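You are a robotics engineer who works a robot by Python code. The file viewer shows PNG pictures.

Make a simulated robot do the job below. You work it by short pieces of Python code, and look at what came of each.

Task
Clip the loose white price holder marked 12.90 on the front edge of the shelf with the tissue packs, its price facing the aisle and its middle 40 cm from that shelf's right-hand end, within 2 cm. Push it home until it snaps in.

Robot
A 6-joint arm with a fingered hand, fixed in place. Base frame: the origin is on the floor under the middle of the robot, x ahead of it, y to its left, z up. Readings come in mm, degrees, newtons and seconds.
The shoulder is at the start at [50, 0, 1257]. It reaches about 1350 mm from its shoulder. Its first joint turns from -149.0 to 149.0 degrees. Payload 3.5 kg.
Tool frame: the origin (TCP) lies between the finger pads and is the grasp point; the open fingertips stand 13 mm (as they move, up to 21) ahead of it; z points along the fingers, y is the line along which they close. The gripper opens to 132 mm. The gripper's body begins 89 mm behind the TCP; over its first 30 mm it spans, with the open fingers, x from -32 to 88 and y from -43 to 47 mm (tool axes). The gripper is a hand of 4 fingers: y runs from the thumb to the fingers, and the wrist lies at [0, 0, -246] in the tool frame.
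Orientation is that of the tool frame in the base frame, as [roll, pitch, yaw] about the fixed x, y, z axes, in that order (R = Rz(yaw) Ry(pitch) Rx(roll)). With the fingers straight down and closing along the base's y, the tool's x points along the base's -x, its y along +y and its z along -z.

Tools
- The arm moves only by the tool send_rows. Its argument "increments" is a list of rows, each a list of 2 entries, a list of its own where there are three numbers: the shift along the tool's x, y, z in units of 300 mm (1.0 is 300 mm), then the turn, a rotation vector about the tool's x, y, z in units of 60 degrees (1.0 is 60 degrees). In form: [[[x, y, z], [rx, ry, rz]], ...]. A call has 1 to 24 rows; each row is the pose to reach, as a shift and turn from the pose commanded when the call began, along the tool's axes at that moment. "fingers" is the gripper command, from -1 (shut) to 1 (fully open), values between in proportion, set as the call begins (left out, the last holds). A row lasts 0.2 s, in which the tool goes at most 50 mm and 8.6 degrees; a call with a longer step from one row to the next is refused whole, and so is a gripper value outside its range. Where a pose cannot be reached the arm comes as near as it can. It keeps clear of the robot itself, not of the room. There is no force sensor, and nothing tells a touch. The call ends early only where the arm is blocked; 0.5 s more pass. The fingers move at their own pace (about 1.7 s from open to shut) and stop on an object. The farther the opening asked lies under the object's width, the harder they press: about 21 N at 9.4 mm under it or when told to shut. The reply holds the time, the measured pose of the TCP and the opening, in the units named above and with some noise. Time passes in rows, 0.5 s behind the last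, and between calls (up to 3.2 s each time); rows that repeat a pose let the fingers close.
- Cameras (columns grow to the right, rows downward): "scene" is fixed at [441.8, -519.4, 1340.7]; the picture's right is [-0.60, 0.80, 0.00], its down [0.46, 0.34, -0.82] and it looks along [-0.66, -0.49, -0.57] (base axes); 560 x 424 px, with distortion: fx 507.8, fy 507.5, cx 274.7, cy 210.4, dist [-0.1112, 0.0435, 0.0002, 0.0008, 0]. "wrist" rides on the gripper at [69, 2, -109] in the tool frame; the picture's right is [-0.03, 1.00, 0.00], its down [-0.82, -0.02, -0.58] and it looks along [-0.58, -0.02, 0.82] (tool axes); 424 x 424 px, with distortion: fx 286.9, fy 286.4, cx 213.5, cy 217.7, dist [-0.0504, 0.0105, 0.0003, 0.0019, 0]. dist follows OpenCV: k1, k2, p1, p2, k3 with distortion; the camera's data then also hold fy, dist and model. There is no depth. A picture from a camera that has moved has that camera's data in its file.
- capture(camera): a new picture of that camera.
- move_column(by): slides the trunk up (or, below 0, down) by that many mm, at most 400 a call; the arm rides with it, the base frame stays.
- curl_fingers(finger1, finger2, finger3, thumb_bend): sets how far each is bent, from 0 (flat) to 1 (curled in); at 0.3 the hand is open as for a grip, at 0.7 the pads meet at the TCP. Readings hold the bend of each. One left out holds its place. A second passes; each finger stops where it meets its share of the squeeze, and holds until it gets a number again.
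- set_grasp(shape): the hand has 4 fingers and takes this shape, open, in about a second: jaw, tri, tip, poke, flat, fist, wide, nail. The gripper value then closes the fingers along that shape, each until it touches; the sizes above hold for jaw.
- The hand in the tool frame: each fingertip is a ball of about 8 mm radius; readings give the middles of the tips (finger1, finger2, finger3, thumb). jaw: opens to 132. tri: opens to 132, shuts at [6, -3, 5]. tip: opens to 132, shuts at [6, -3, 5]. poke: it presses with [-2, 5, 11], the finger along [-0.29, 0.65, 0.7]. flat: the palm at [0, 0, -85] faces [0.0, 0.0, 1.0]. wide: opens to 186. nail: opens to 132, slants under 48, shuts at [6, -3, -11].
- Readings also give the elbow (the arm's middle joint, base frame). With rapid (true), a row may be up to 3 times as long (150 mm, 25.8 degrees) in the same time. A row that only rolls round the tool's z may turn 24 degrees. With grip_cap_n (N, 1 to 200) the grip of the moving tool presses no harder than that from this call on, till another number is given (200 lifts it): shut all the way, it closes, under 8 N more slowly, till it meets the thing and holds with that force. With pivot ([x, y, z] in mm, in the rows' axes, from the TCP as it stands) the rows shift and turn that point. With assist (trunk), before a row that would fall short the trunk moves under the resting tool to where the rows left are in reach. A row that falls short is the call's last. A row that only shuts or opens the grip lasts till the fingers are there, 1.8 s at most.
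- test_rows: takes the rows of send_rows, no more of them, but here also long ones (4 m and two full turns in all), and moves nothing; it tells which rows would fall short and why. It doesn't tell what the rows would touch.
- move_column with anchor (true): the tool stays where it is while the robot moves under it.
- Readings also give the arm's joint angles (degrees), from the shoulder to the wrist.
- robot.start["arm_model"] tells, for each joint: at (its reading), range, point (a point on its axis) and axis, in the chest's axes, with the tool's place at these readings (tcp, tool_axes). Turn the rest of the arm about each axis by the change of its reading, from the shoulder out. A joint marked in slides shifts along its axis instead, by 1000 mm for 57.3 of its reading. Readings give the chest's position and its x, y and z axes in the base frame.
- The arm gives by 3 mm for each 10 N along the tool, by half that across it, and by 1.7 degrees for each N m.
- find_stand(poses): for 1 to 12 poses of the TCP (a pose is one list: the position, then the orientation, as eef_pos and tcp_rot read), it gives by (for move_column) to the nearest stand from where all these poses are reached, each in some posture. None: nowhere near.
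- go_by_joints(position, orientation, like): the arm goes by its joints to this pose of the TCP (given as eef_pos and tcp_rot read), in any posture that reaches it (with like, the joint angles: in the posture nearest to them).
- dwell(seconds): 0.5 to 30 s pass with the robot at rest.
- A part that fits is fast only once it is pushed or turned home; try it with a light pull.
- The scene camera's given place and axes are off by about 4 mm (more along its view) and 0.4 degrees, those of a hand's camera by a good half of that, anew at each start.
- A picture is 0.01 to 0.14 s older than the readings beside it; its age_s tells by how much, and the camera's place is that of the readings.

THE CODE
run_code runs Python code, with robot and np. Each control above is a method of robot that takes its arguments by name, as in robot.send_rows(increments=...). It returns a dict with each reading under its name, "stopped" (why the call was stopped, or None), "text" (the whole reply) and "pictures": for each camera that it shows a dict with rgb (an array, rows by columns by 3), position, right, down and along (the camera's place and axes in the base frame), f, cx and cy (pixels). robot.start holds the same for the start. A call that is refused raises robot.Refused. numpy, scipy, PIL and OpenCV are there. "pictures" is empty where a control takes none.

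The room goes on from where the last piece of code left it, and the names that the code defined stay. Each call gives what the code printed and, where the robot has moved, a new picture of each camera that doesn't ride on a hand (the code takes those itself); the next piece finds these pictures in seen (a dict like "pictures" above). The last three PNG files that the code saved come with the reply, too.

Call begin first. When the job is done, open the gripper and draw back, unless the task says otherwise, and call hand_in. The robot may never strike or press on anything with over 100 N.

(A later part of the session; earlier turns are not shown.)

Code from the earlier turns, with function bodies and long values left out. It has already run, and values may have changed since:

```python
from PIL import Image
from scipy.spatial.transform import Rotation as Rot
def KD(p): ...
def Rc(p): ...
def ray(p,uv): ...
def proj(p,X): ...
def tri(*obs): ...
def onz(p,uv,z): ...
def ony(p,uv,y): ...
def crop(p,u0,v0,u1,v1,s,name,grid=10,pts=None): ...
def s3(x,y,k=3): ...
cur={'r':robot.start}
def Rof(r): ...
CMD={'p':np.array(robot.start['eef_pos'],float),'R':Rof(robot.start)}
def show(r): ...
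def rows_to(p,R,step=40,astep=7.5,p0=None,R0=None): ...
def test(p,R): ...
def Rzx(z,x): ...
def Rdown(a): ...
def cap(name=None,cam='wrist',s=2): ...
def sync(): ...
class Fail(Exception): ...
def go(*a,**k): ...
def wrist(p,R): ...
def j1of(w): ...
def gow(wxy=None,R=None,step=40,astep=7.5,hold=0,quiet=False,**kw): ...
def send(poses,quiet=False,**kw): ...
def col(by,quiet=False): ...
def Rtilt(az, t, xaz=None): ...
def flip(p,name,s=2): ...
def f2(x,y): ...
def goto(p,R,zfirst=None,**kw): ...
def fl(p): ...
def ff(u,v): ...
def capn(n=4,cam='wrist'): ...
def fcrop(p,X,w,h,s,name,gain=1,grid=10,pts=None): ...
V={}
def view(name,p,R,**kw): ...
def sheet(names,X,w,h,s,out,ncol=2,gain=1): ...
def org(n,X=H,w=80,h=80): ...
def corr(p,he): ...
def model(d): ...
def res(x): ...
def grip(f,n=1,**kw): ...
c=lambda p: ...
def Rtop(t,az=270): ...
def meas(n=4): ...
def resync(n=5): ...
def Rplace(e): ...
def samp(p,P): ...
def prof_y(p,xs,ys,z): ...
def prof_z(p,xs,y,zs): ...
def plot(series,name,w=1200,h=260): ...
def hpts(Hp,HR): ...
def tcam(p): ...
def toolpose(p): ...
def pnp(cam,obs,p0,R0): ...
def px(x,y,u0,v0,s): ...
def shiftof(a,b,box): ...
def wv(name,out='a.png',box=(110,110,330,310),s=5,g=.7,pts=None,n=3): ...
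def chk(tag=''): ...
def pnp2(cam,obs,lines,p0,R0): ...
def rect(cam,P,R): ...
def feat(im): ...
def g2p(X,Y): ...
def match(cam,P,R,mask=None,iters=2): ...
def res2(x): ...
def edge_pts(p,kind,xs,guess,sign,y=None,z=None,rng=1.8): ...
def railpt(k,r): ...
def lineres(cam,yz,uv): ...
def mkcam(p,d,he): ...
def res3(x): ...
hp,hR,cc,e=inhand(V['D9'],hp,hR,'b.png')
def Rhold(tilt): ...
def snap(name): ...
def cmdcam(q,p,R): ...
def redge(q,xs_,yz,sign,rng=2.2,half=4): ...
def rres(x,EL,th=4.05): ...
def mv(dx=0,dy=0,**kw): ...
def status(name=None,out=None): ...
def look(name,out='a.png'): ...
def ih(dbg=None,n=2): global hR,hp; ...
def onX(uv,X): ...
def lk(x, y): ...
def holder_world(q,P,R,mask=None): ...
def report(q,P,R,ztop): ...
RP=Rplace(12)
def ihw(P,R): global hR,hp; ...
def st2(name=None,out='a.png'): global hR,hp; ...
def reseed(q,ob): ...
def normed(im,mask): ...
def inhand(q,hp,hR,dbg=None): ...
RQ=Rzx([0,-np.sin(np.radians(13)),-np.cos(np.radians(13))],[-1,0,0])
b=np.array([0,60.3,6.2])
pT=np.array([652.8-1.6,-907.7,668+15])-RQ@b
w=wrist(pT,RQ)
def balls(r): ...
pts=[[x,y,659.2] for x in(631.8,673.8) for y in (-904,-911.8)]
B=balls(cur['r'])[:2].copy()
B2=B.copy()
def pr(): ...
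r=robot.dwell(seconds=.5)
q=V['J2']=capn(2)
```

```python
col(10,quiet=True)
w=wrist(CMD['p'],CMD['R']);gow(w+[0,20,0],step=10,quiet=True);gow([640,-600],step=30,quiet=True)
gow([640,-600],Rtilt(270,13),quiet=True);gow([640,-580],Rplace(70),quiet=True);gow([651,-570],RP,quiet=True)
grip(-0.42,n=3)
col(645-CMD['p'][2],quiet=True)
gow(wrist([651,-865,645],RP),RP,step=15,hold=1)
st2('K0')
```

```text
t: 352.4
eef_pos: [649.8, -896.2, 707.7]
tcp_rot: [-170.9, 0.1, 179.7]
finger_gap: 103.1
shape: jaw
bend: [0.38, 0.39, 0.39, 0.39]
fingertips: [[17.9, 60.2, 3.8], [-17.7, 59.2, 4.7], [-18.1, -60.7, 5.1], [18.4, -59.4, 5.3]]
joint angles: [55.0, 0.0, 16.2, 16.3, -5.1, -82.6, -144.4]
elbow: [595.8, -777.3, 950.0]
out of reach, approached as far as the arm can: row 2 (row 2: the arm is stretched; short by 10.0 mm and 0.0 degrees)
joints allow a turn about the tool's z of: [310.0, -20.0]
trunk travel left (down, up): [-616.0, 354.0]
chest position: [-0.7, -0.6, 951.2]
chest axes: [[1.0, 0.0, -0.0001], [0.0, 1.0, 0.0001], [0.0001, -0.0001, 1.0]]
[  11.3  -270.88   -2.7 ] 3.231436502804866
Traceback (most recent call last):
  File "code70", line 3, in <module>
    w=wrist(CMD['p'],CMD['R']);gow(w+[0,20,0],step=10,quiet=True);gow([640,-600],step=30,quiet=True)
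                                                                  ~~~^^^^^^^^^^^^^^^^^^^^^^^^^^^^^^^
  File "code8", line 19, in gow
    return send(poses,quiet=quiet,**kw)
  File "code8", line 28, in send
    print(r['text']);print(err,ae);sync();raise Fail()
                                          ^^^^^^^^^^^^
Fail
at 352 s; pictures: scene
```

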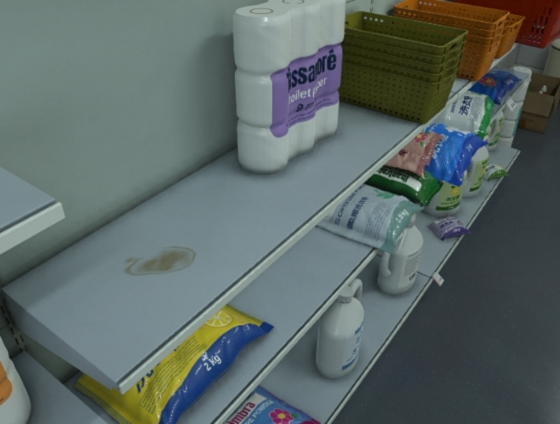

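```python
r=robot.dwell(seconds=.5);cur['r']=r;show(r);sync()
w=wrist(CMD['p'],CMD['R']);gow(w+[0,30,0],step=15)
gow([640,-600],step=25)
```

```text
t 352.9 pos [649.7, -896.4, 707.8] rot [-171.0, 0.1, 179.7] gap 103.1 j [55.0, 0.0, 16.2, 16.3, -5.1, -82.7, -144.4] chest z 951.2 stop None
t 353.6 pos [650.1, -867.1, 708.0] rot [-170.9, 0.1, 179.7] gap 103.1 j [54.1, 0.0, 15.5, 15.6, -5.3, -82.7, -143.4] chest z 951.2 stop None
   err [ 0.4 -0.7  0.2] 0.1
t 356.0 pos [641.0, -639.2, 708.4] rot [-171.0, 0.1, 179.5] gap 103.1 j [45.4, 0.0, 10.4, 10.4, -6.3, -83.5, -134.7] chest z 951.2 stop None
   err [ 0.78 -0.65  0.6 ] 0.2
at 356 s; pictures: scene
```

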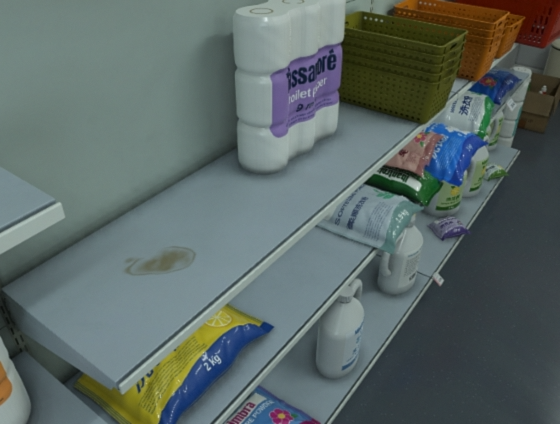

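```python
gow([640,-600],Rtilt(270,13),quiet=True);gow([640,-580],Rplace(70),quiet=True);gow([651,-570],RP,quiet=True)
grip(-0.42,n=3)
col(646-CMD['p'][2],quiet=True)
gow(wrist([652,-865,646],RP),RP,step=15,hold=1)
st2('K0')
```

```text
t 370.7 pos [654.5, -864.8, 645.9] rot [102.0, 0.1, 0.1] gap 38.3 j [45.9, 0.0, 11.1, 11.2, -72.8, -45.3, 77.6] chest z 696.8 stop None
   err [ 2.5  0.2 -0.1] 0.14
cmdz 646.0 off [4.56 1.41 0.89] | x 652.9 topy -902.8 top-BT -0.70 top-FB 15.90 lean 7.8 roll -0.0 cc 0.994 | tips y [ 27.   26.7 -26.8 -26.7] up [-873.44  672.33 -874.03  672.  ]
at 371 s; pictures: scene, a.png
```

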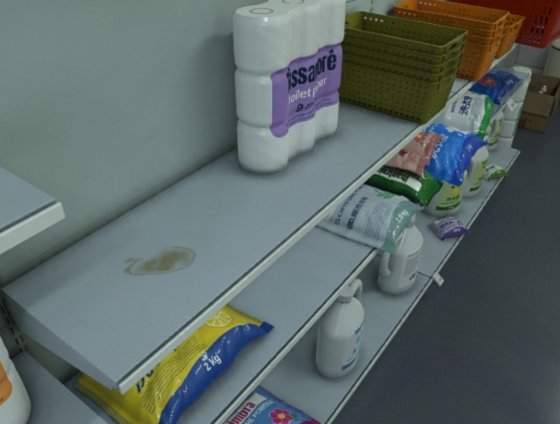

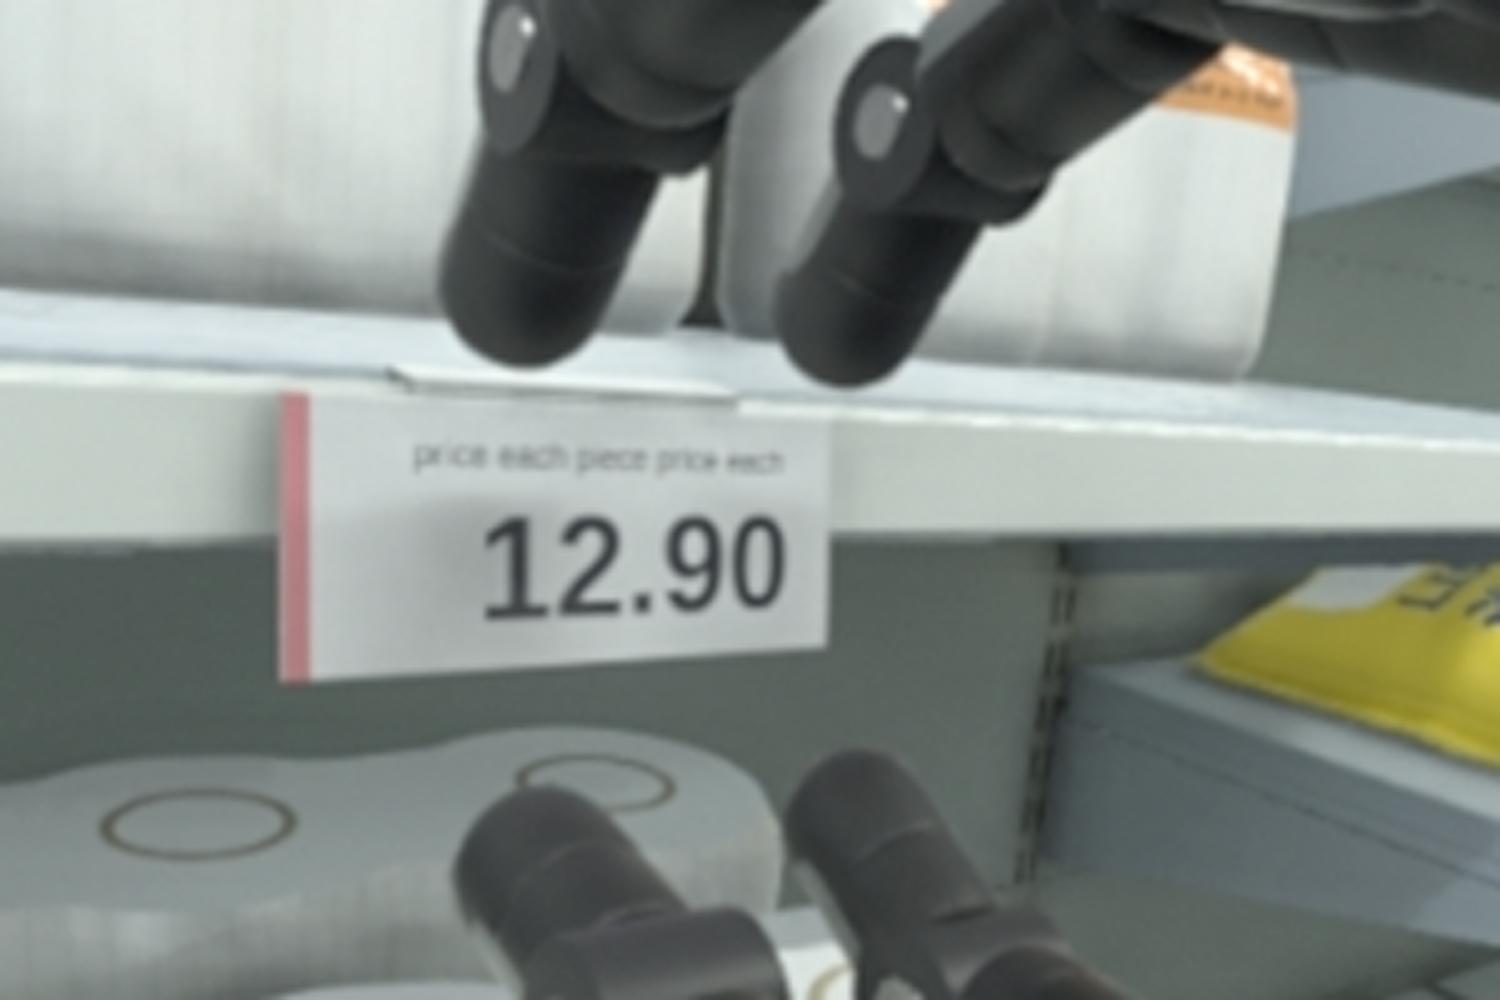

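```python
col(-2.5,quiet=True)
mv(-2.5,-27,step=8);mv(0,-7.3,step=2.5,hold=1);st2();e=hp+hR@[0,-15,-.6];print('edge',e)
if abs(e[2]-5.7)>.7: mv(0,-(e[2]-5.7),hold=1);st2();e=hp+hR@[0,-15,-.6];print('edge',e)
col(max(.5,e[1]+19.9-1.0),quiet=True);st2();print('edge',hp+hR@[0,-15,-.6])
for i in range(4):
    col(0.9,quiet=True);st2('K1');print('edge',hp+hR@[0,-15,-.6])
```

```text
cmdz 643.5 off [ 4.27 -0.65  1.29] | x 652.5 topy -905.3 top-BT -0.82 top-FB 15.62 lean 11.9 roll -0.1 cc 0.990 | tips y [ 27.   26.7 -26.8 -26.7] up [-909.77  670.28 -910.32  669.89]
edge [ -1.18 -15.8    3.05]
cmdz 643.5 off [ 4.86  0.31 -0.21] | x 653.2 topy -903.3 top-BT -0.70 top-FB 16.00 lean 12.1 roll -0.1 cc 0.989 | tips y [ 27.   26.7 -26.8 -26.7] up [-906.23  668.74 -906.82  668.38]
edge [ -1.15 -15.03   4.55]
cmdz 647.4 off [ 3.64  1.12 -0.13] | x 651.8 topy -902.7 top-BT -0.71 top-FB 15.96 lean 7.9 roll 0.0 cc 0.991 | tips y [ 27.   26.7 -26.8 -26.7] up [-905.32  672.71 -905.92  672.4 ]
edge [ -1.29 -18.38   7.68]
cmdz 648.3 off [ 4.32 -0.52 -0.21] | x 652.8 topy -904.0 top-BT -0.81 top-FB 15.59 lean 7.7 roll 0.0 cc 0.992 | tips y [ 27.   26.7 -26.8 -26.7] up [-906.91  673.55 -907.5   673.23]
edge [ -0.94 -19.3    7.55]
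cmdz 649.2 off [ 3.86 -0.72 -0.22] | x 652.4 topy -904.2 top-BT -0.84 top-FB 15.70 lean 7.7 roll -0.1 cc 0.992 | tips y [ 27.   26.7 -26.8 -26.7] up [-907.06  674.47 -907.68  674.12]
edge [ -0.95 -19.46   7.52]
cmdz 650.1 off [ 5.17 -0.03  0.14] | x 653.6 topy -903.9 top-BT 0.84 top-FB 17.19 lean 8.3 roll -0.0 cc 0.991 | tips y [ 27.   26.7 -26.8 -26.7] up [-906.49  675.67 -907.07  675.36]
edge [ -1.04 -19.64   7.74]
cmdz 651.0 off [ 3.97 -0.29  0.18] | x 652.3 topy -904.0 top-BT 1.09 top-FB 17.51 lean 7.8 roll -0.0 cc 0.992 | tips y [ 27.   26.7 -26.8 -26.7] up [-906.68  676.66 -907.18  676.34]
edge [ -1.06 -19.65   7.76]
at 377 s; pictures: scene, a.png
```

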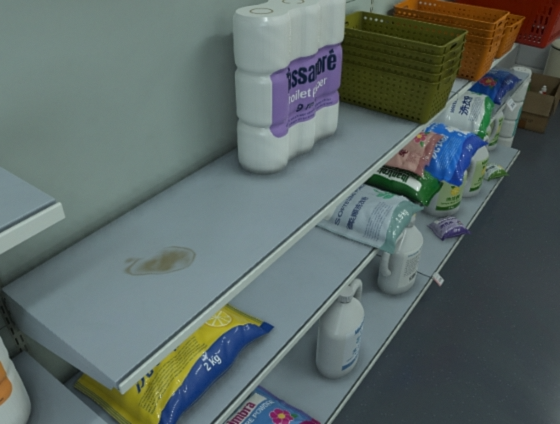

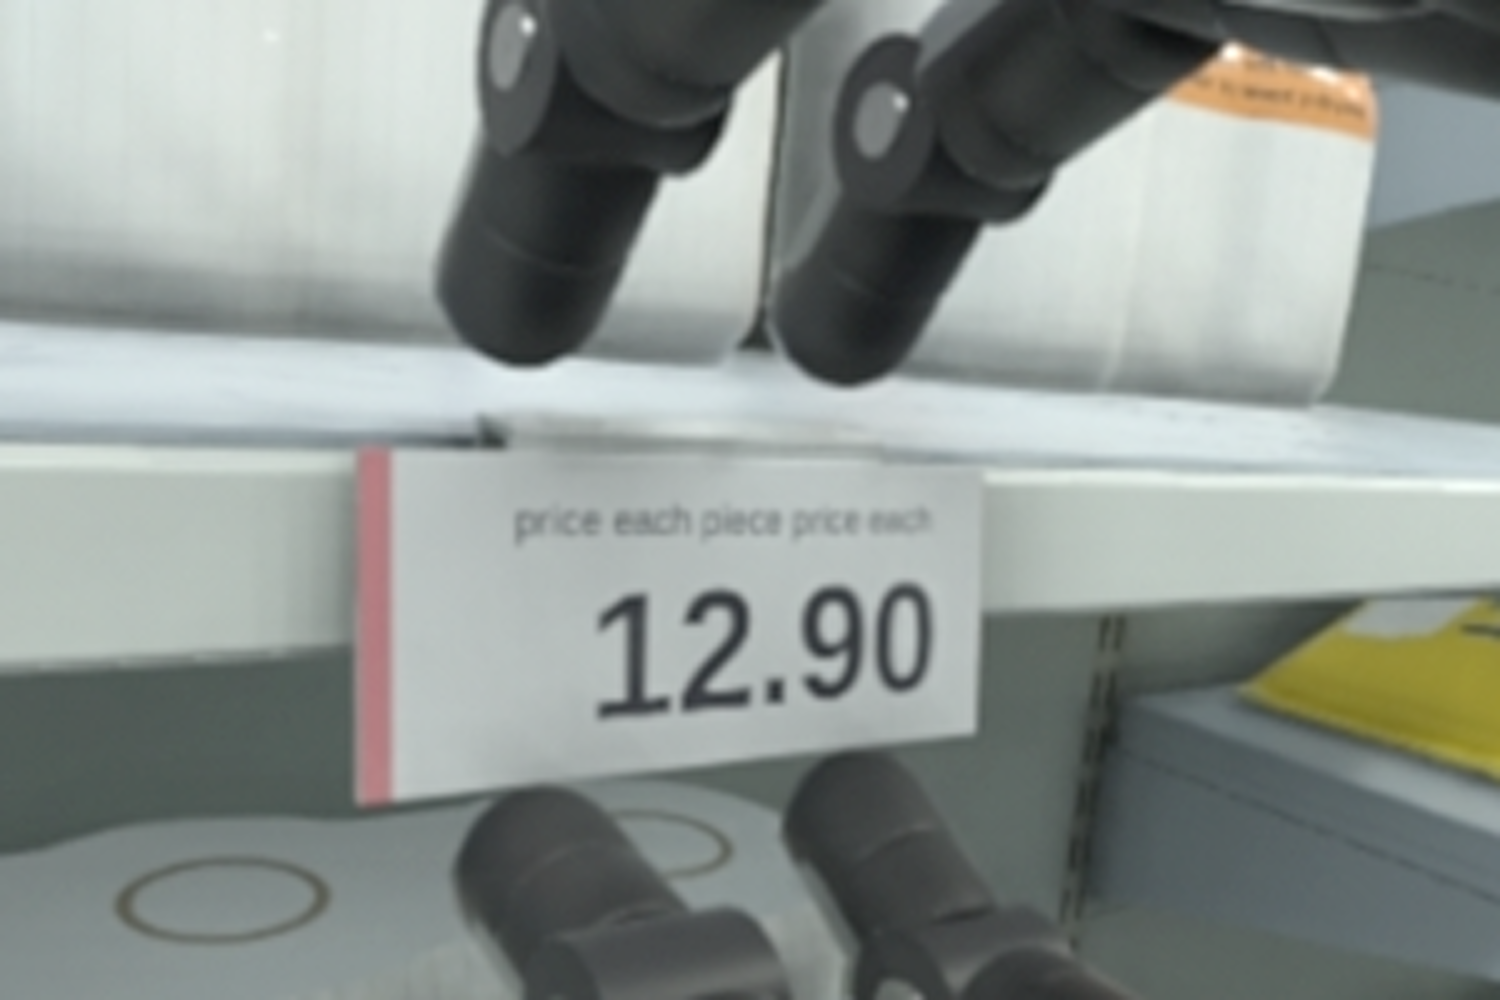

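```python
def ed():
    e=hp+hR@[0,-15,-.6];print('      edge',e,'gap',cur['r']['finger_gap']);return e
col(-3.5,quiet=True);mv(-1,-2,hold=1);st2();e=ed()
if abs(e[2]-5.5)>.8: mv(0,-(e[2]-5.5),hold=1);st2();e=ed()
col(2,quiet=True);st2();ed()
col(2,quiet=True);st2();ed()
mv(0,1.6,hold=1);st2('L0');ed()
```

```text
cmdz 647.5 off [ 4.98  0.8  -0.03] | x 653.5 topy -902.9 top-BT -0.68 top-FB 15.93 lean 8.1 roll -0.1 cc 0.991 | tips y [ 27.   26.7 -26.8 -26.7] up [-907.64  672.92 -908.18  672.6 ]
      edge [  0.05 -19.15   5.45] gap 38.2
cmdz 649.5 off [4.31 1.01 0.84] | x 652.9 topy -902.5 top-BT 0.31 top-FB 17.03 lean 8.1 roll -0.2 cc 0.990 | tips y [ 27.   26.7 -26.8 -26.7] up [-907.46  675.78 -908.    675.45]
      edge [  0.2  -19.73   5.43] gap 38.2
cmdz 651.5 off [4.57 0.46 0.79] | x 653.2 topy -903.2 top-BT 2.86 top-FB 19.35 lean 8.4 roll -0.2 cc 0.990 | tips y [ 27.   26.7 -26.8 -26.7] up [-907.99  677.74 -908.56  677.41]
      edge [  0.18 -19.73   5.46] gap 38.2
cmdz 651.5 off [ 4.53 -0.57  1.4 ] | x 653.0 topy -904.6 top-BT 2.59 top-FB 19.23 lean 11.7 roll -0.1 cc 0.990 | tips y [ 27.   26.7 -26.8 -26.7] up [-907.3   678.39 -907.89  678.06]
      edge [  0.04 -19.73   5.61] gap 38.2
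at 381 s; pictures: scene, a.png
```

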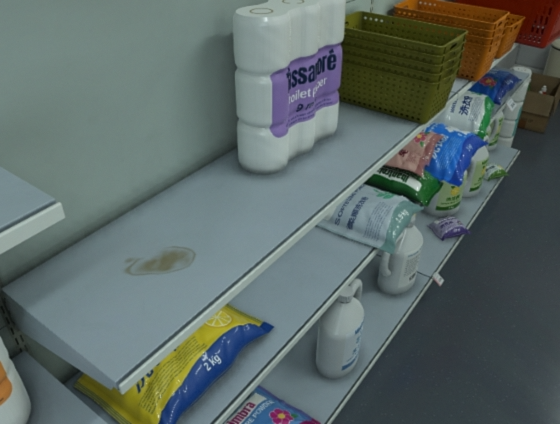

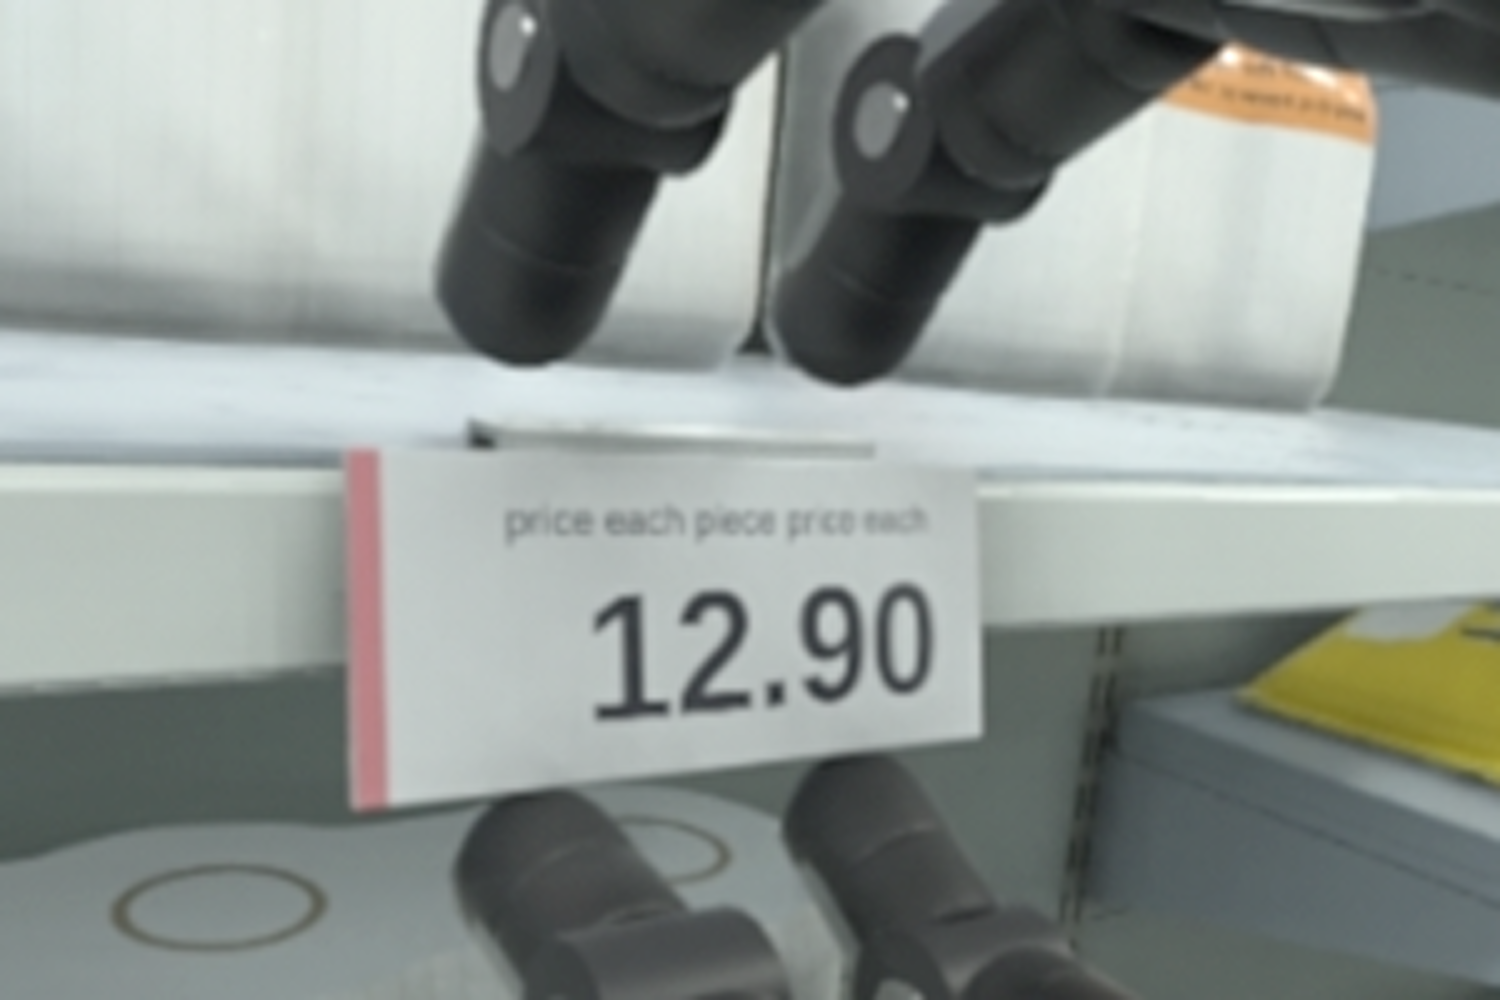

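```python
col(-1.8,quiet=True)
r=grip(-1,n=6,grip_cap_n=6);st2('L1');ed();print(r['fingertips'])
r=robot.dwell(seconds=2);cur['r']=r;st2('L1');ed();print(r['fingertips'])
```

```text
cmdz 649.7 off [ 4.87 -0.65  1.39] | x 653.4 topy -904.4 top-BT 3.51 top-FB 19.93 lean 19.7 roll 0.7 cc 0.986 | tips y [ 20.7  21.6 -19.9 -21.1] up [-906.95  670.19 -907.58  671.08]
      edge [ -0.11 -17.81   0.87] gap 29.1
[[17.3, 20.7, 5.0], [-18.3, 21.6, 5.4], [-18.1, -19.9, 4.7], [18.0, -21.1, 4.1]]
cmdz 649.7 off [ 4.87 -0.66  1.4 ] | x 653.4 topy -904.4 top-BT 3.50 top-FB 19.92 lean 19.8 roll 0.7 cc 0.986 | tips y [ 20.7  21.6 -19.9 -21.1] up [-906.95  670.2  -907.58  671.1 ]
      edge [ -0.12 -17.83   0.86] gap 29.1
[[17.3, 20.7, 5.0], [-18.3, 21.6, 5.4], [-18.1, -19.9, 4.7], [18.0, -21.1, 4.1]]
at 385 s; pictures: scene, a.png
```

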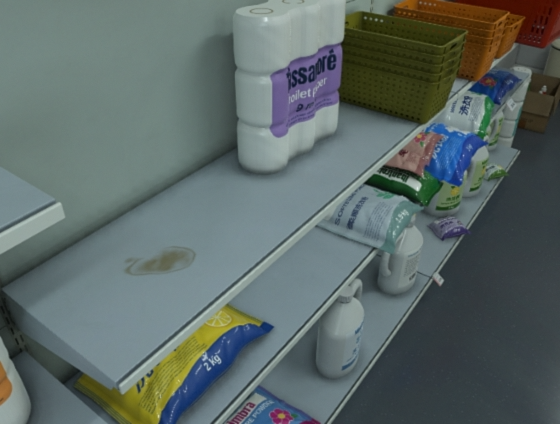

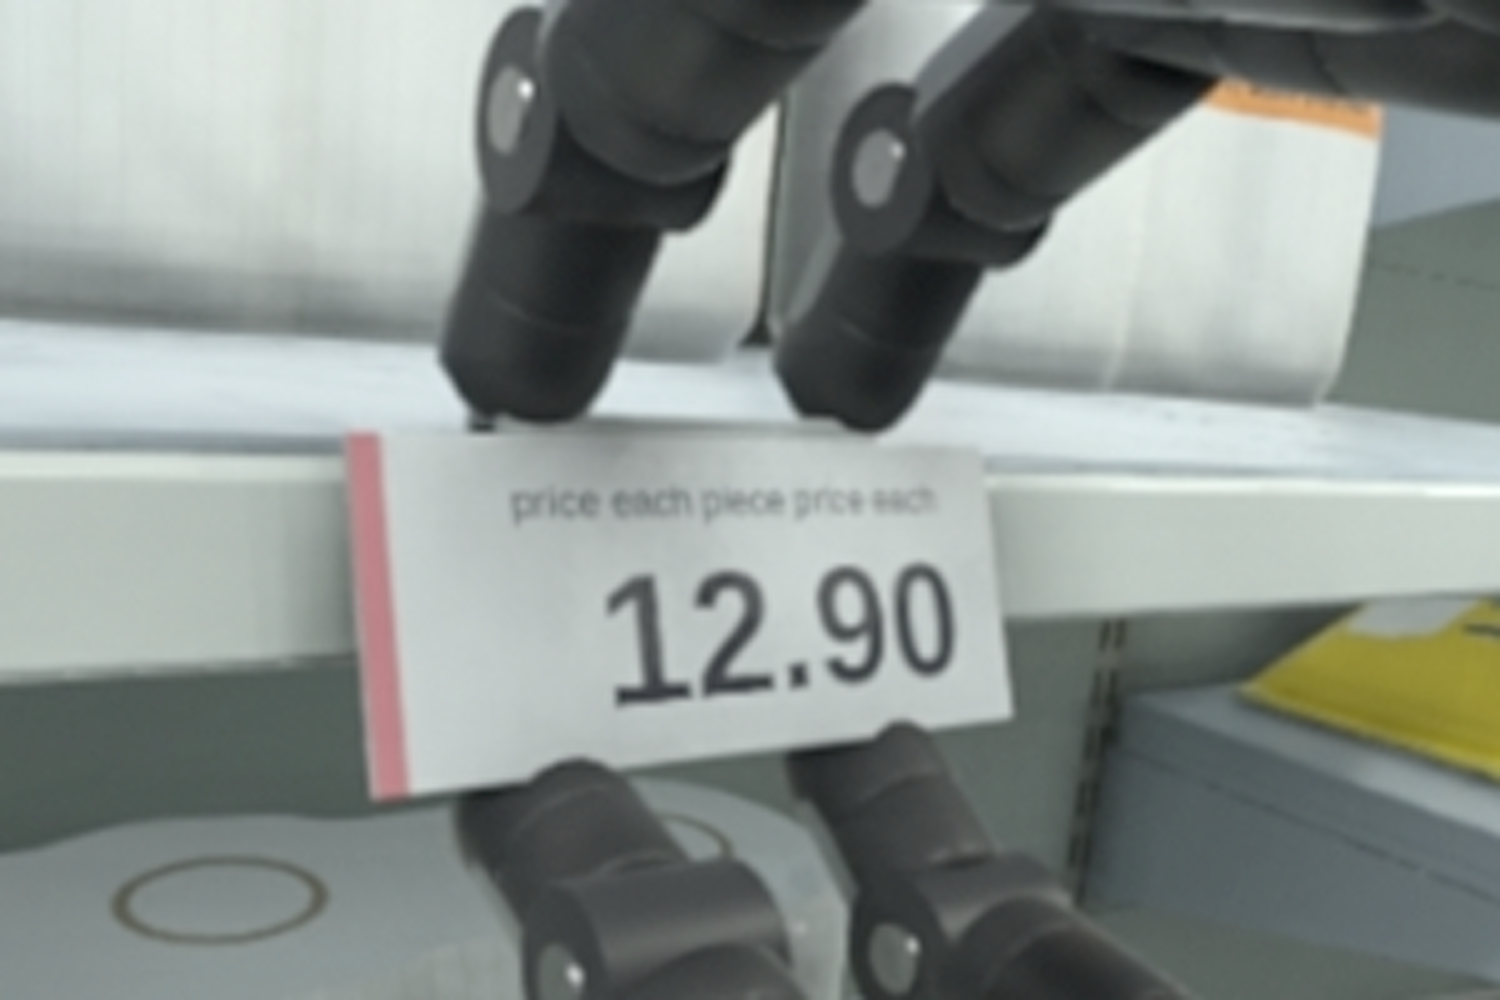

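```python
r=grip(-0.4,n=4,grip_cap_n=200);robot.dwell(seconds=.5);st2();ed()
col(-3,quiet=True);st2('L2');ed()
```

```text
cmdz 649.7 off [3.99 1.52 1.11] | x 652.7 topy -902.5 top-BT 0.48 top-FB 17.15 lean 16.2 roll 0.1 cc 0.988 | tips y [ 27.7  26.9 -27.6 -27.6] up [-905.71  676.86 -905.95  676.1 ]
      edge [  0.23 -20.79   3.71] gap 39.6
cmdz 646.7 off [ 2.92 -0.53  0.54] | x 651.5 topy -904.3 top-BT -0.80 top-FB 15.51 lean 7.8 roll 0.0 cc 0.993 | tips y [ 27.7  26.9 -27.6 -27.6] up [-907.73  673.29 -907.99  672.55]
      edge [  0.13 -19.66   7.53] gap 39.6
at 387 s; pictures: scene, a.png
```

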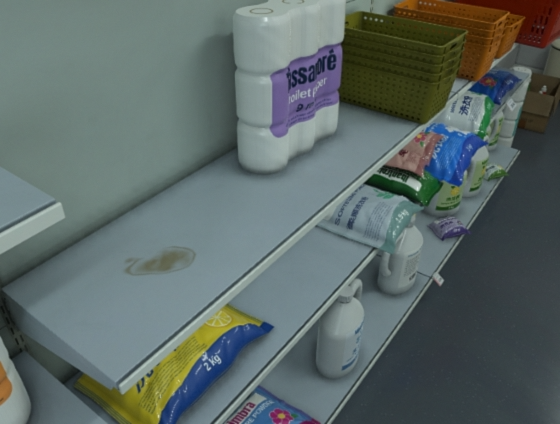

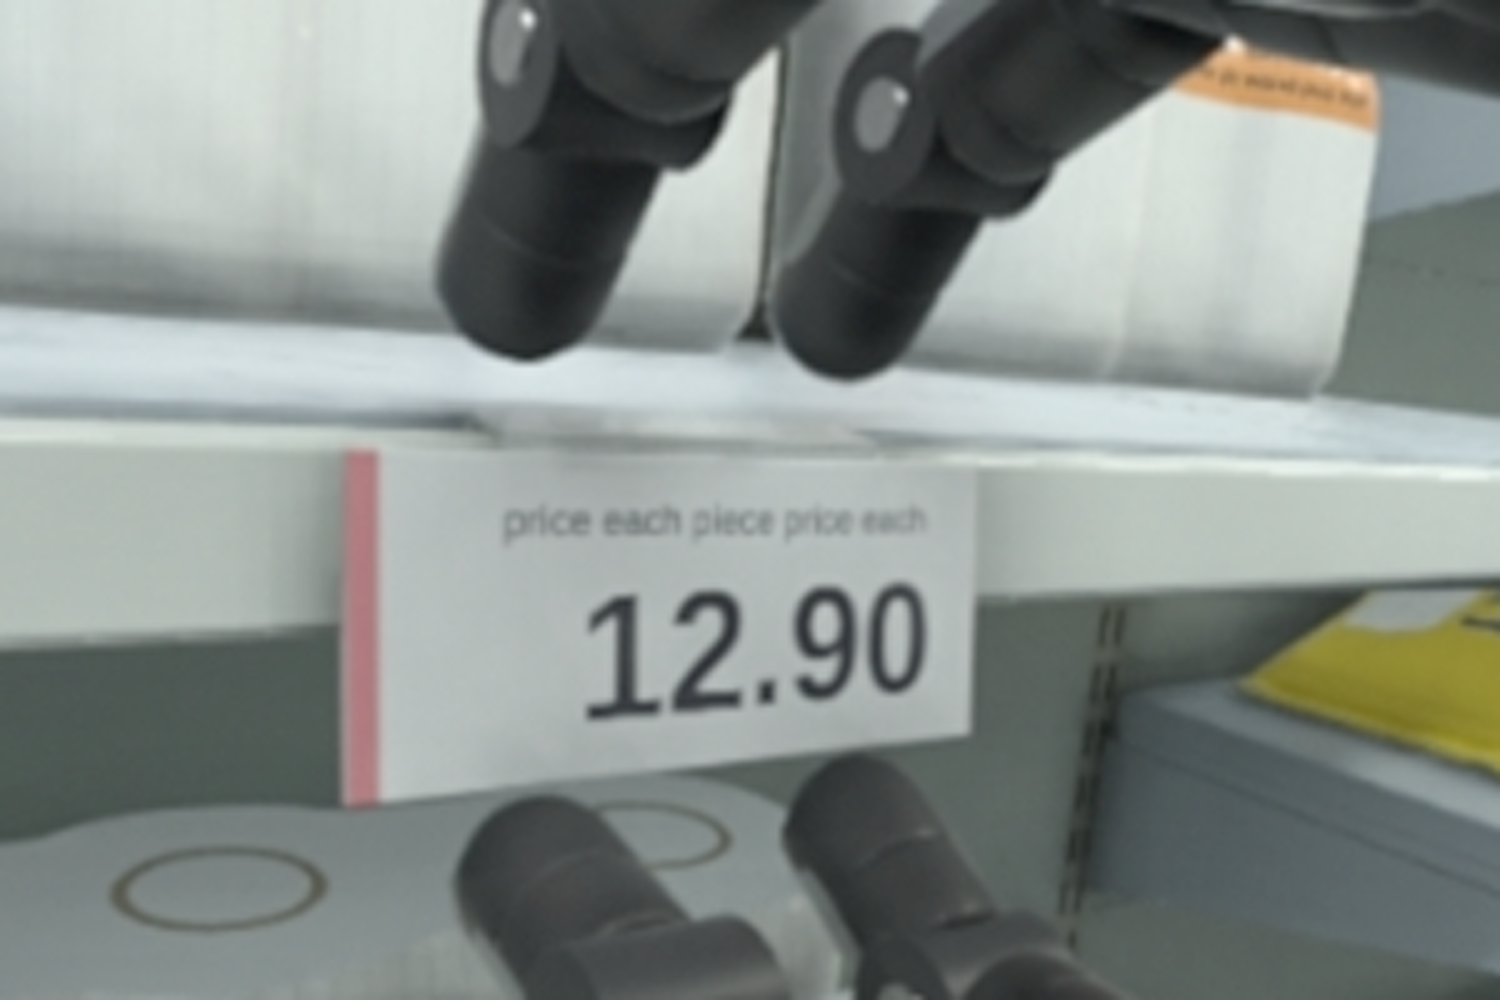

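```python
col(-1.5,quiet=True)
mv(0,10,step=3);mv(0,50,step=15)
robot.set_grasp(shape='nail');grip(-0.3,n=4);r=robot.dwell(seconds=1.5);cur['r']=r;print(r['finger_gap'],r['fingertips'])
RN=Rplace(25)
up=np.mean(r['fingertips'][:2],0);up[0]=0
OFF=np.array([4.0,0.3,0.6])
pT=np.array([653,-905.0,668.3+8])-RN@up-OFF;print(pT)
col(wrist(pT,RN)[2]-wrist(CMD['p'],CMD['R'])[2],quiet=True) 
gow(wrist(pT+[0,60,0],RN),RN,step=15,astep=4,quiet=True)
gow(wrist(pT+[0,10,0],RN),RN,step=10,quiet=True);gow(wrist(pT,RN),RN,step=3,hold=1)
st2('M0')
```

```text
47.8 [[17.8, 30.2, -11.4], [-18.2, 30.7, -10.8], [-18.1, -29.8, -10.9], [18.1, -30.8, -10.1]]
[ 649.   -902.49  643.41]
t 400.7 pos [652.4, -904.0, 643.6] rot [115.0, 0.1, 0.0] gap 47.8 j [48.5, 0.0, 12.3, 12.3, -54.8, -47.3, 64.3] chest z 750.8 stop None
   err [ 3.4  -1.51  0.19] 0.1
cmdz 643.4 off [ 3.79 -1.88  0.34] | x 652.7 topy -904.8 top-BT -1.33 top-FB 14.53 lean 7.9 roll -0.1 cc 0.993 | tips y [ 30.2  30.7 -29.8 -30.8] up [-906.85  675.93 -907.57  676.13]
at 401 s; pictures: scene, a.png
```

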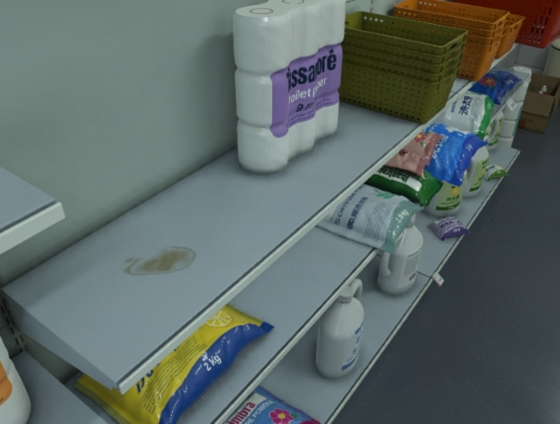

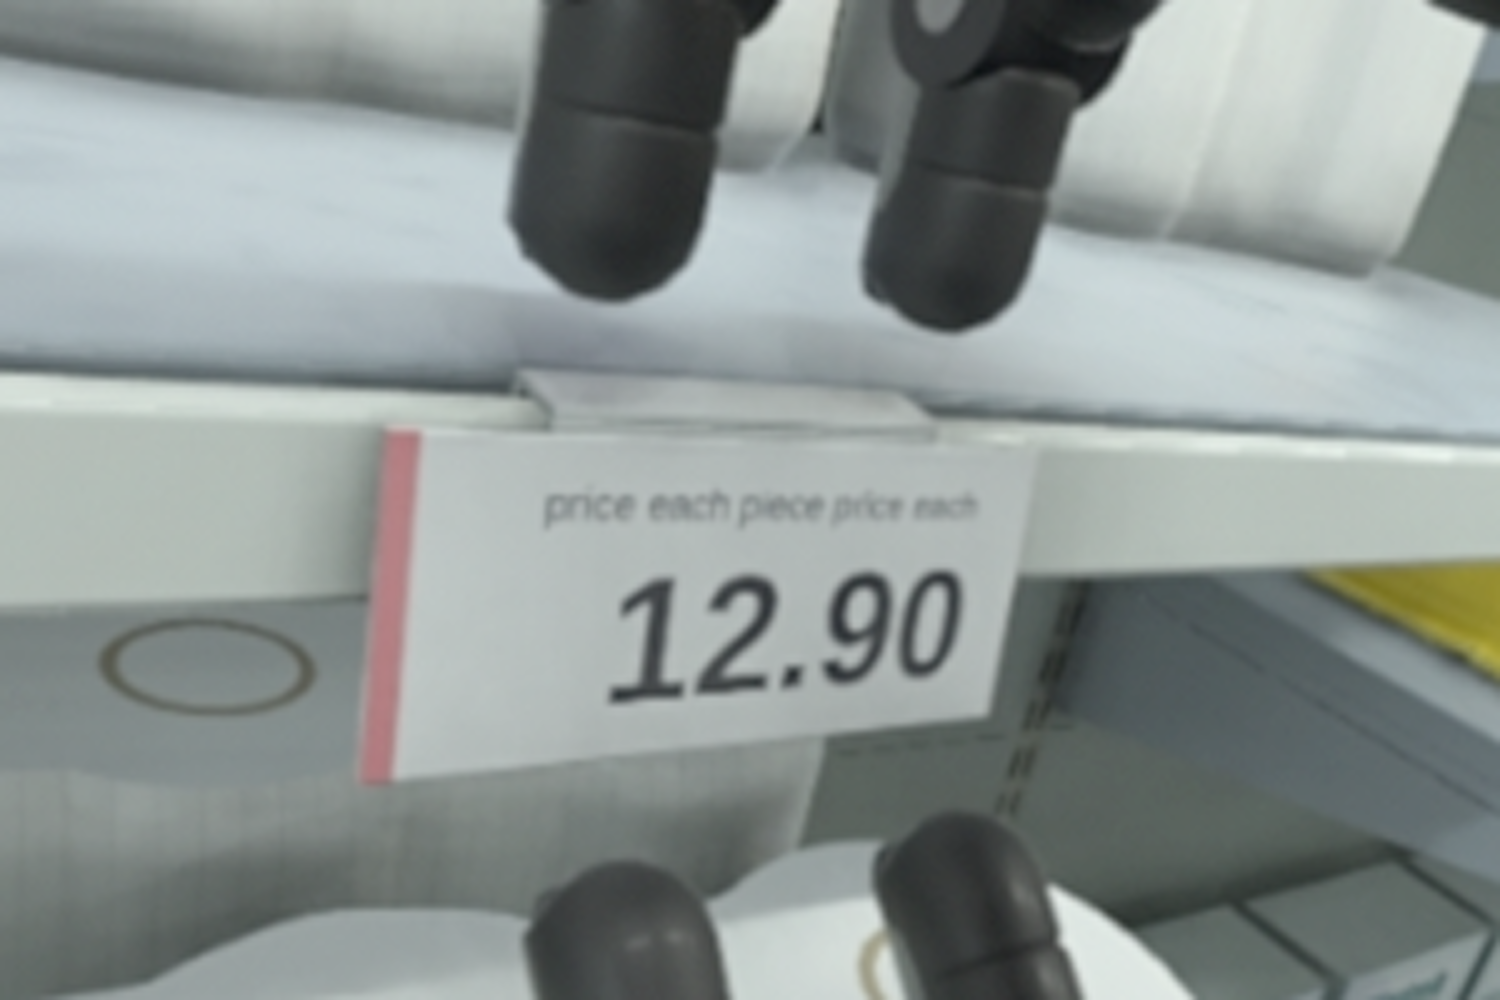

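```python
mv(0,1.5,hold=1)
col(-6,quiet=True);st2()
for i in range(6):
    col(-2.3,quiet=True);st2('M1');print('      rot',Rot.from_matrix(Rof(cur['r'])@CMD['R'].T).as_rotvec(degrees=True),cur['r']['fingertips'][:2])
```

```text
cmdz 637.4 off [4.38 0.12 1.93] | x 653.1 topy -902.8 top-BT -0.56 top-FB 16.07 lean 7.9 roll -0.0 cc 0.994 | tips y [ 30.2  30.7 -29.8 -30.8] up [-903.34  671.49 -904.12  671.76]
cmdz 635.1 off [4.02 0.   1.05] | x 653.0 topy -902.7 top-BT -0.56 top-FB 15.88 lean 7.8 roll -0.1 cc 0.992 | tips y [ 30.2  30.7 -29.8 -30.8] up [-903.42  668.31 -904.18  668.59]
      rot [-0.1  0.1  0. ] [[17.8, 30.2, -11.4], [-18.2, 30.7, -10.8]]
cmdz 632.8 off [ 3.56 -0.1   1.45] | x 652.4 topy -903.0 top-BT -0.54 top-FB 15.89 lean 12.2 roll -0.0 cc 0.993 | tips y [ 31.6  30.3 -29.8 -30.8] up [-904.37  667.56 -903.89  666.4 ]
      rot [-0.1  0.1  0.1] [[18.0, 31.6, -11.1], [-18.6, 30.3, -11.0]]
cmdz 630.5 off [ 5.38 -0.53  3.34] | x 654.0 topy -904.5 top-BT -0.69 top-FB 15.67 lean 12.4 roll -0.1 cc 0.992 | tips y [ 32.9  33.  -29.8 -30.8] up [-905.81  668.1  -906.02  668.18]
      rot [-0.1 -0.   0.1] [[18.5, 32.9, -10.5], [-17.7, 33.0, -10.4]]
cmdz 628.2 off [4.58 0.23 4.15] | x 653.3 topy -903.8 top-BT -0.55 top-FB 16.01 lean 12.9 roll -0.1 cc 0.992 | tips y [ 34.3  34.2 -29.8 -30.8] up [-905.37  667.96 -904.7   668.27]
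      rot [-0.3  0.1  0.2] [[17.9, 34.3, -10.7], [-18.2, 34.2, -11.5]]
cmdz 625.9 off [4.93 1.14 6.14] | x 653.6 topy -903.2 top-BT -0.53 top-FB 16.10 lean 12.1 roll -0.0 cc 0.991 | tips y [ 33.5  33.8 -29.8 -30.8] up [-904.5   666.7  -904.45  667.2 ]
      rot [-0.5  0.1  0.2] [[17.9, 33.5, -10.2], [-17.9, 33.8, -10.5]]
cmdz 623.6 off [ 3.39 -0.03  6.89] | x 652.1 topy -904.3 top-BT -0.77 top-FB 15.67 lean 11.9 roll -0.1 cc 0.991 | tips y [ 35.3  34.5 -29.8 -30.8] up [-906.4   666.68 -905.81  666.26]
      rot [-0.8  0.2  0.3] [[18.4, 35.3, -9.9], [-18.4, 34.5, -10.3]]
at 406 s; pictures: scene, a.png
```

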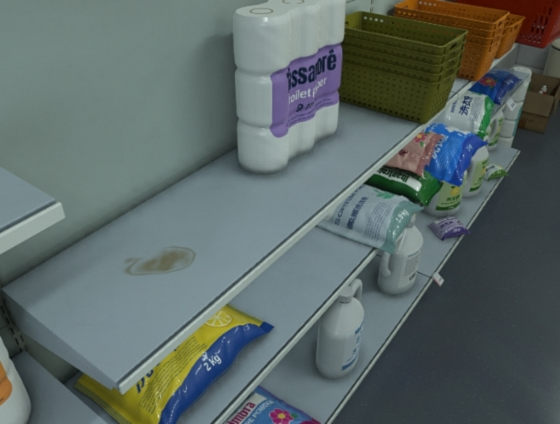

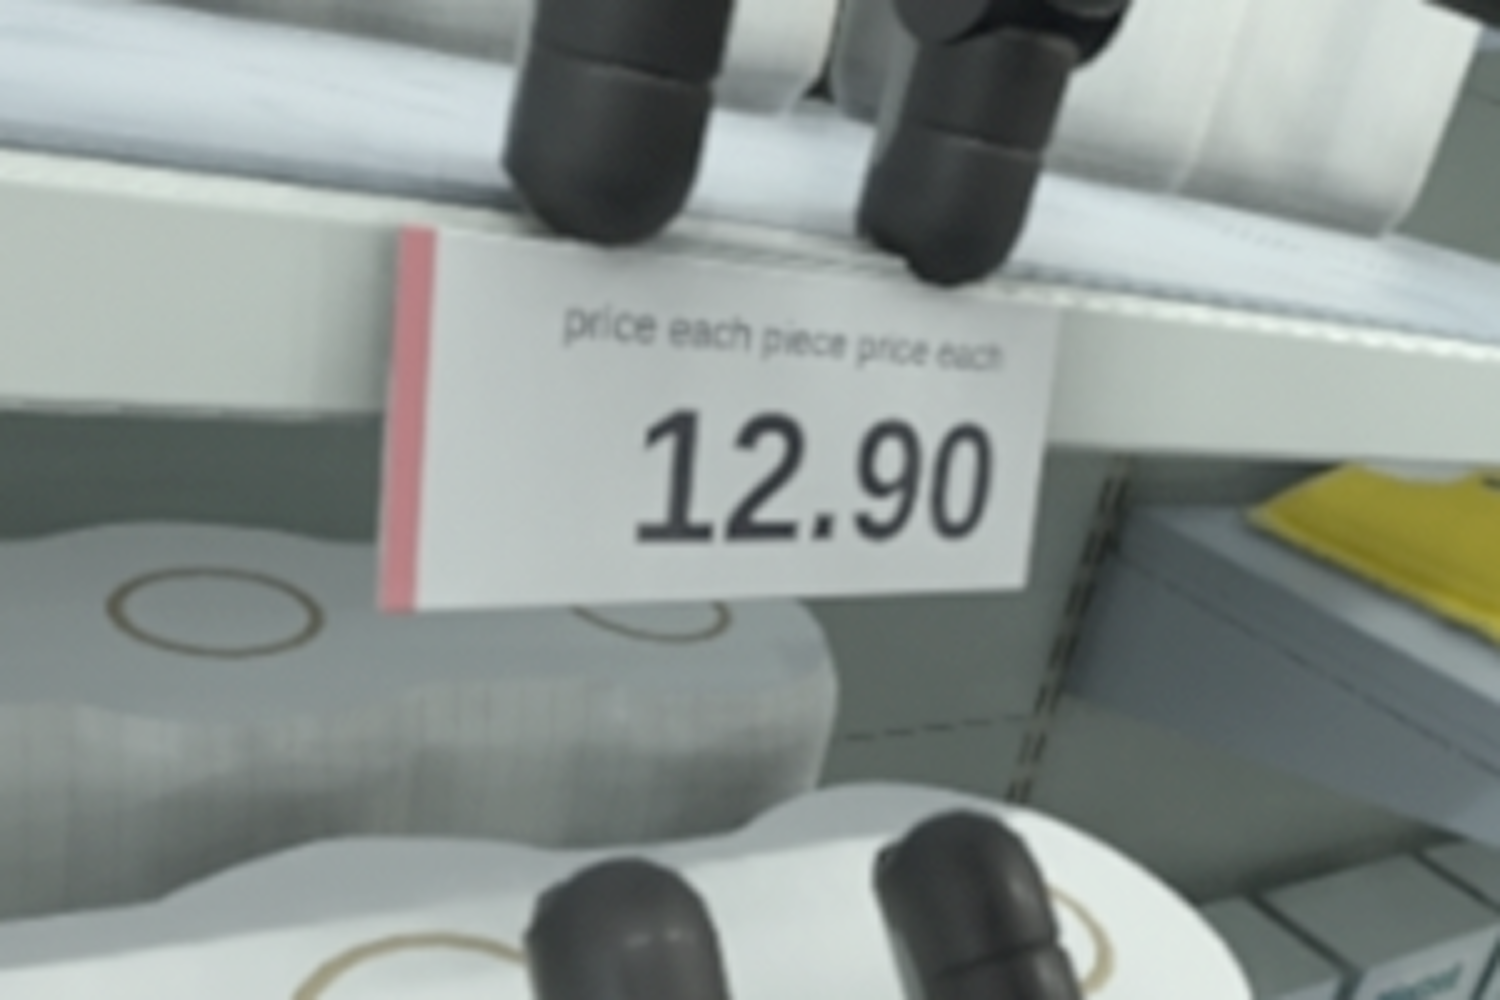

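```python
col(-2,quiet=True);st2('M2','b.png');robot.dwell(seconds=1.0)
col(26,quiet=True);st2()
cur['r']=robot.dwell(seconds=2.0);st2('M3')
```

```text
cmdz 621.6 off [5.88 0.74 7.66] | x 654.8 topy -903.3 top-BT -0.61 top-FB 15.95 lean 11.8 roll -0.1 cc 0.991 | tips y [ 35.3  34.5 -29.8 -30.8] up [-905.43  665.47 -904.98  665.05]
cmdz 647.6 off [ 3.71 -6.75 -0.92] | x 652.4 topy -901.5 top-BT -0.26 top-FB 15.94 lean 9.0 roll -0.2 cc 0.992 | tips y [ 19.1  18.6 -29.8 -30.8] up [-905.67  668.77 -904.41  668.82]
cmdz 647.6 off [ 4.19 -1.13  1.66] | x 651.8 topy -903.9 top-BT -1.04 top-FB 14.88 lean 7.9 roll -0.0 cc 0.992 | tips y [ 29.5  30.5 -29.8 -30.8] up [-904.25  680.76 -904.75  681.69]
at 411 s; pictures: scene, b.png, a.png
```

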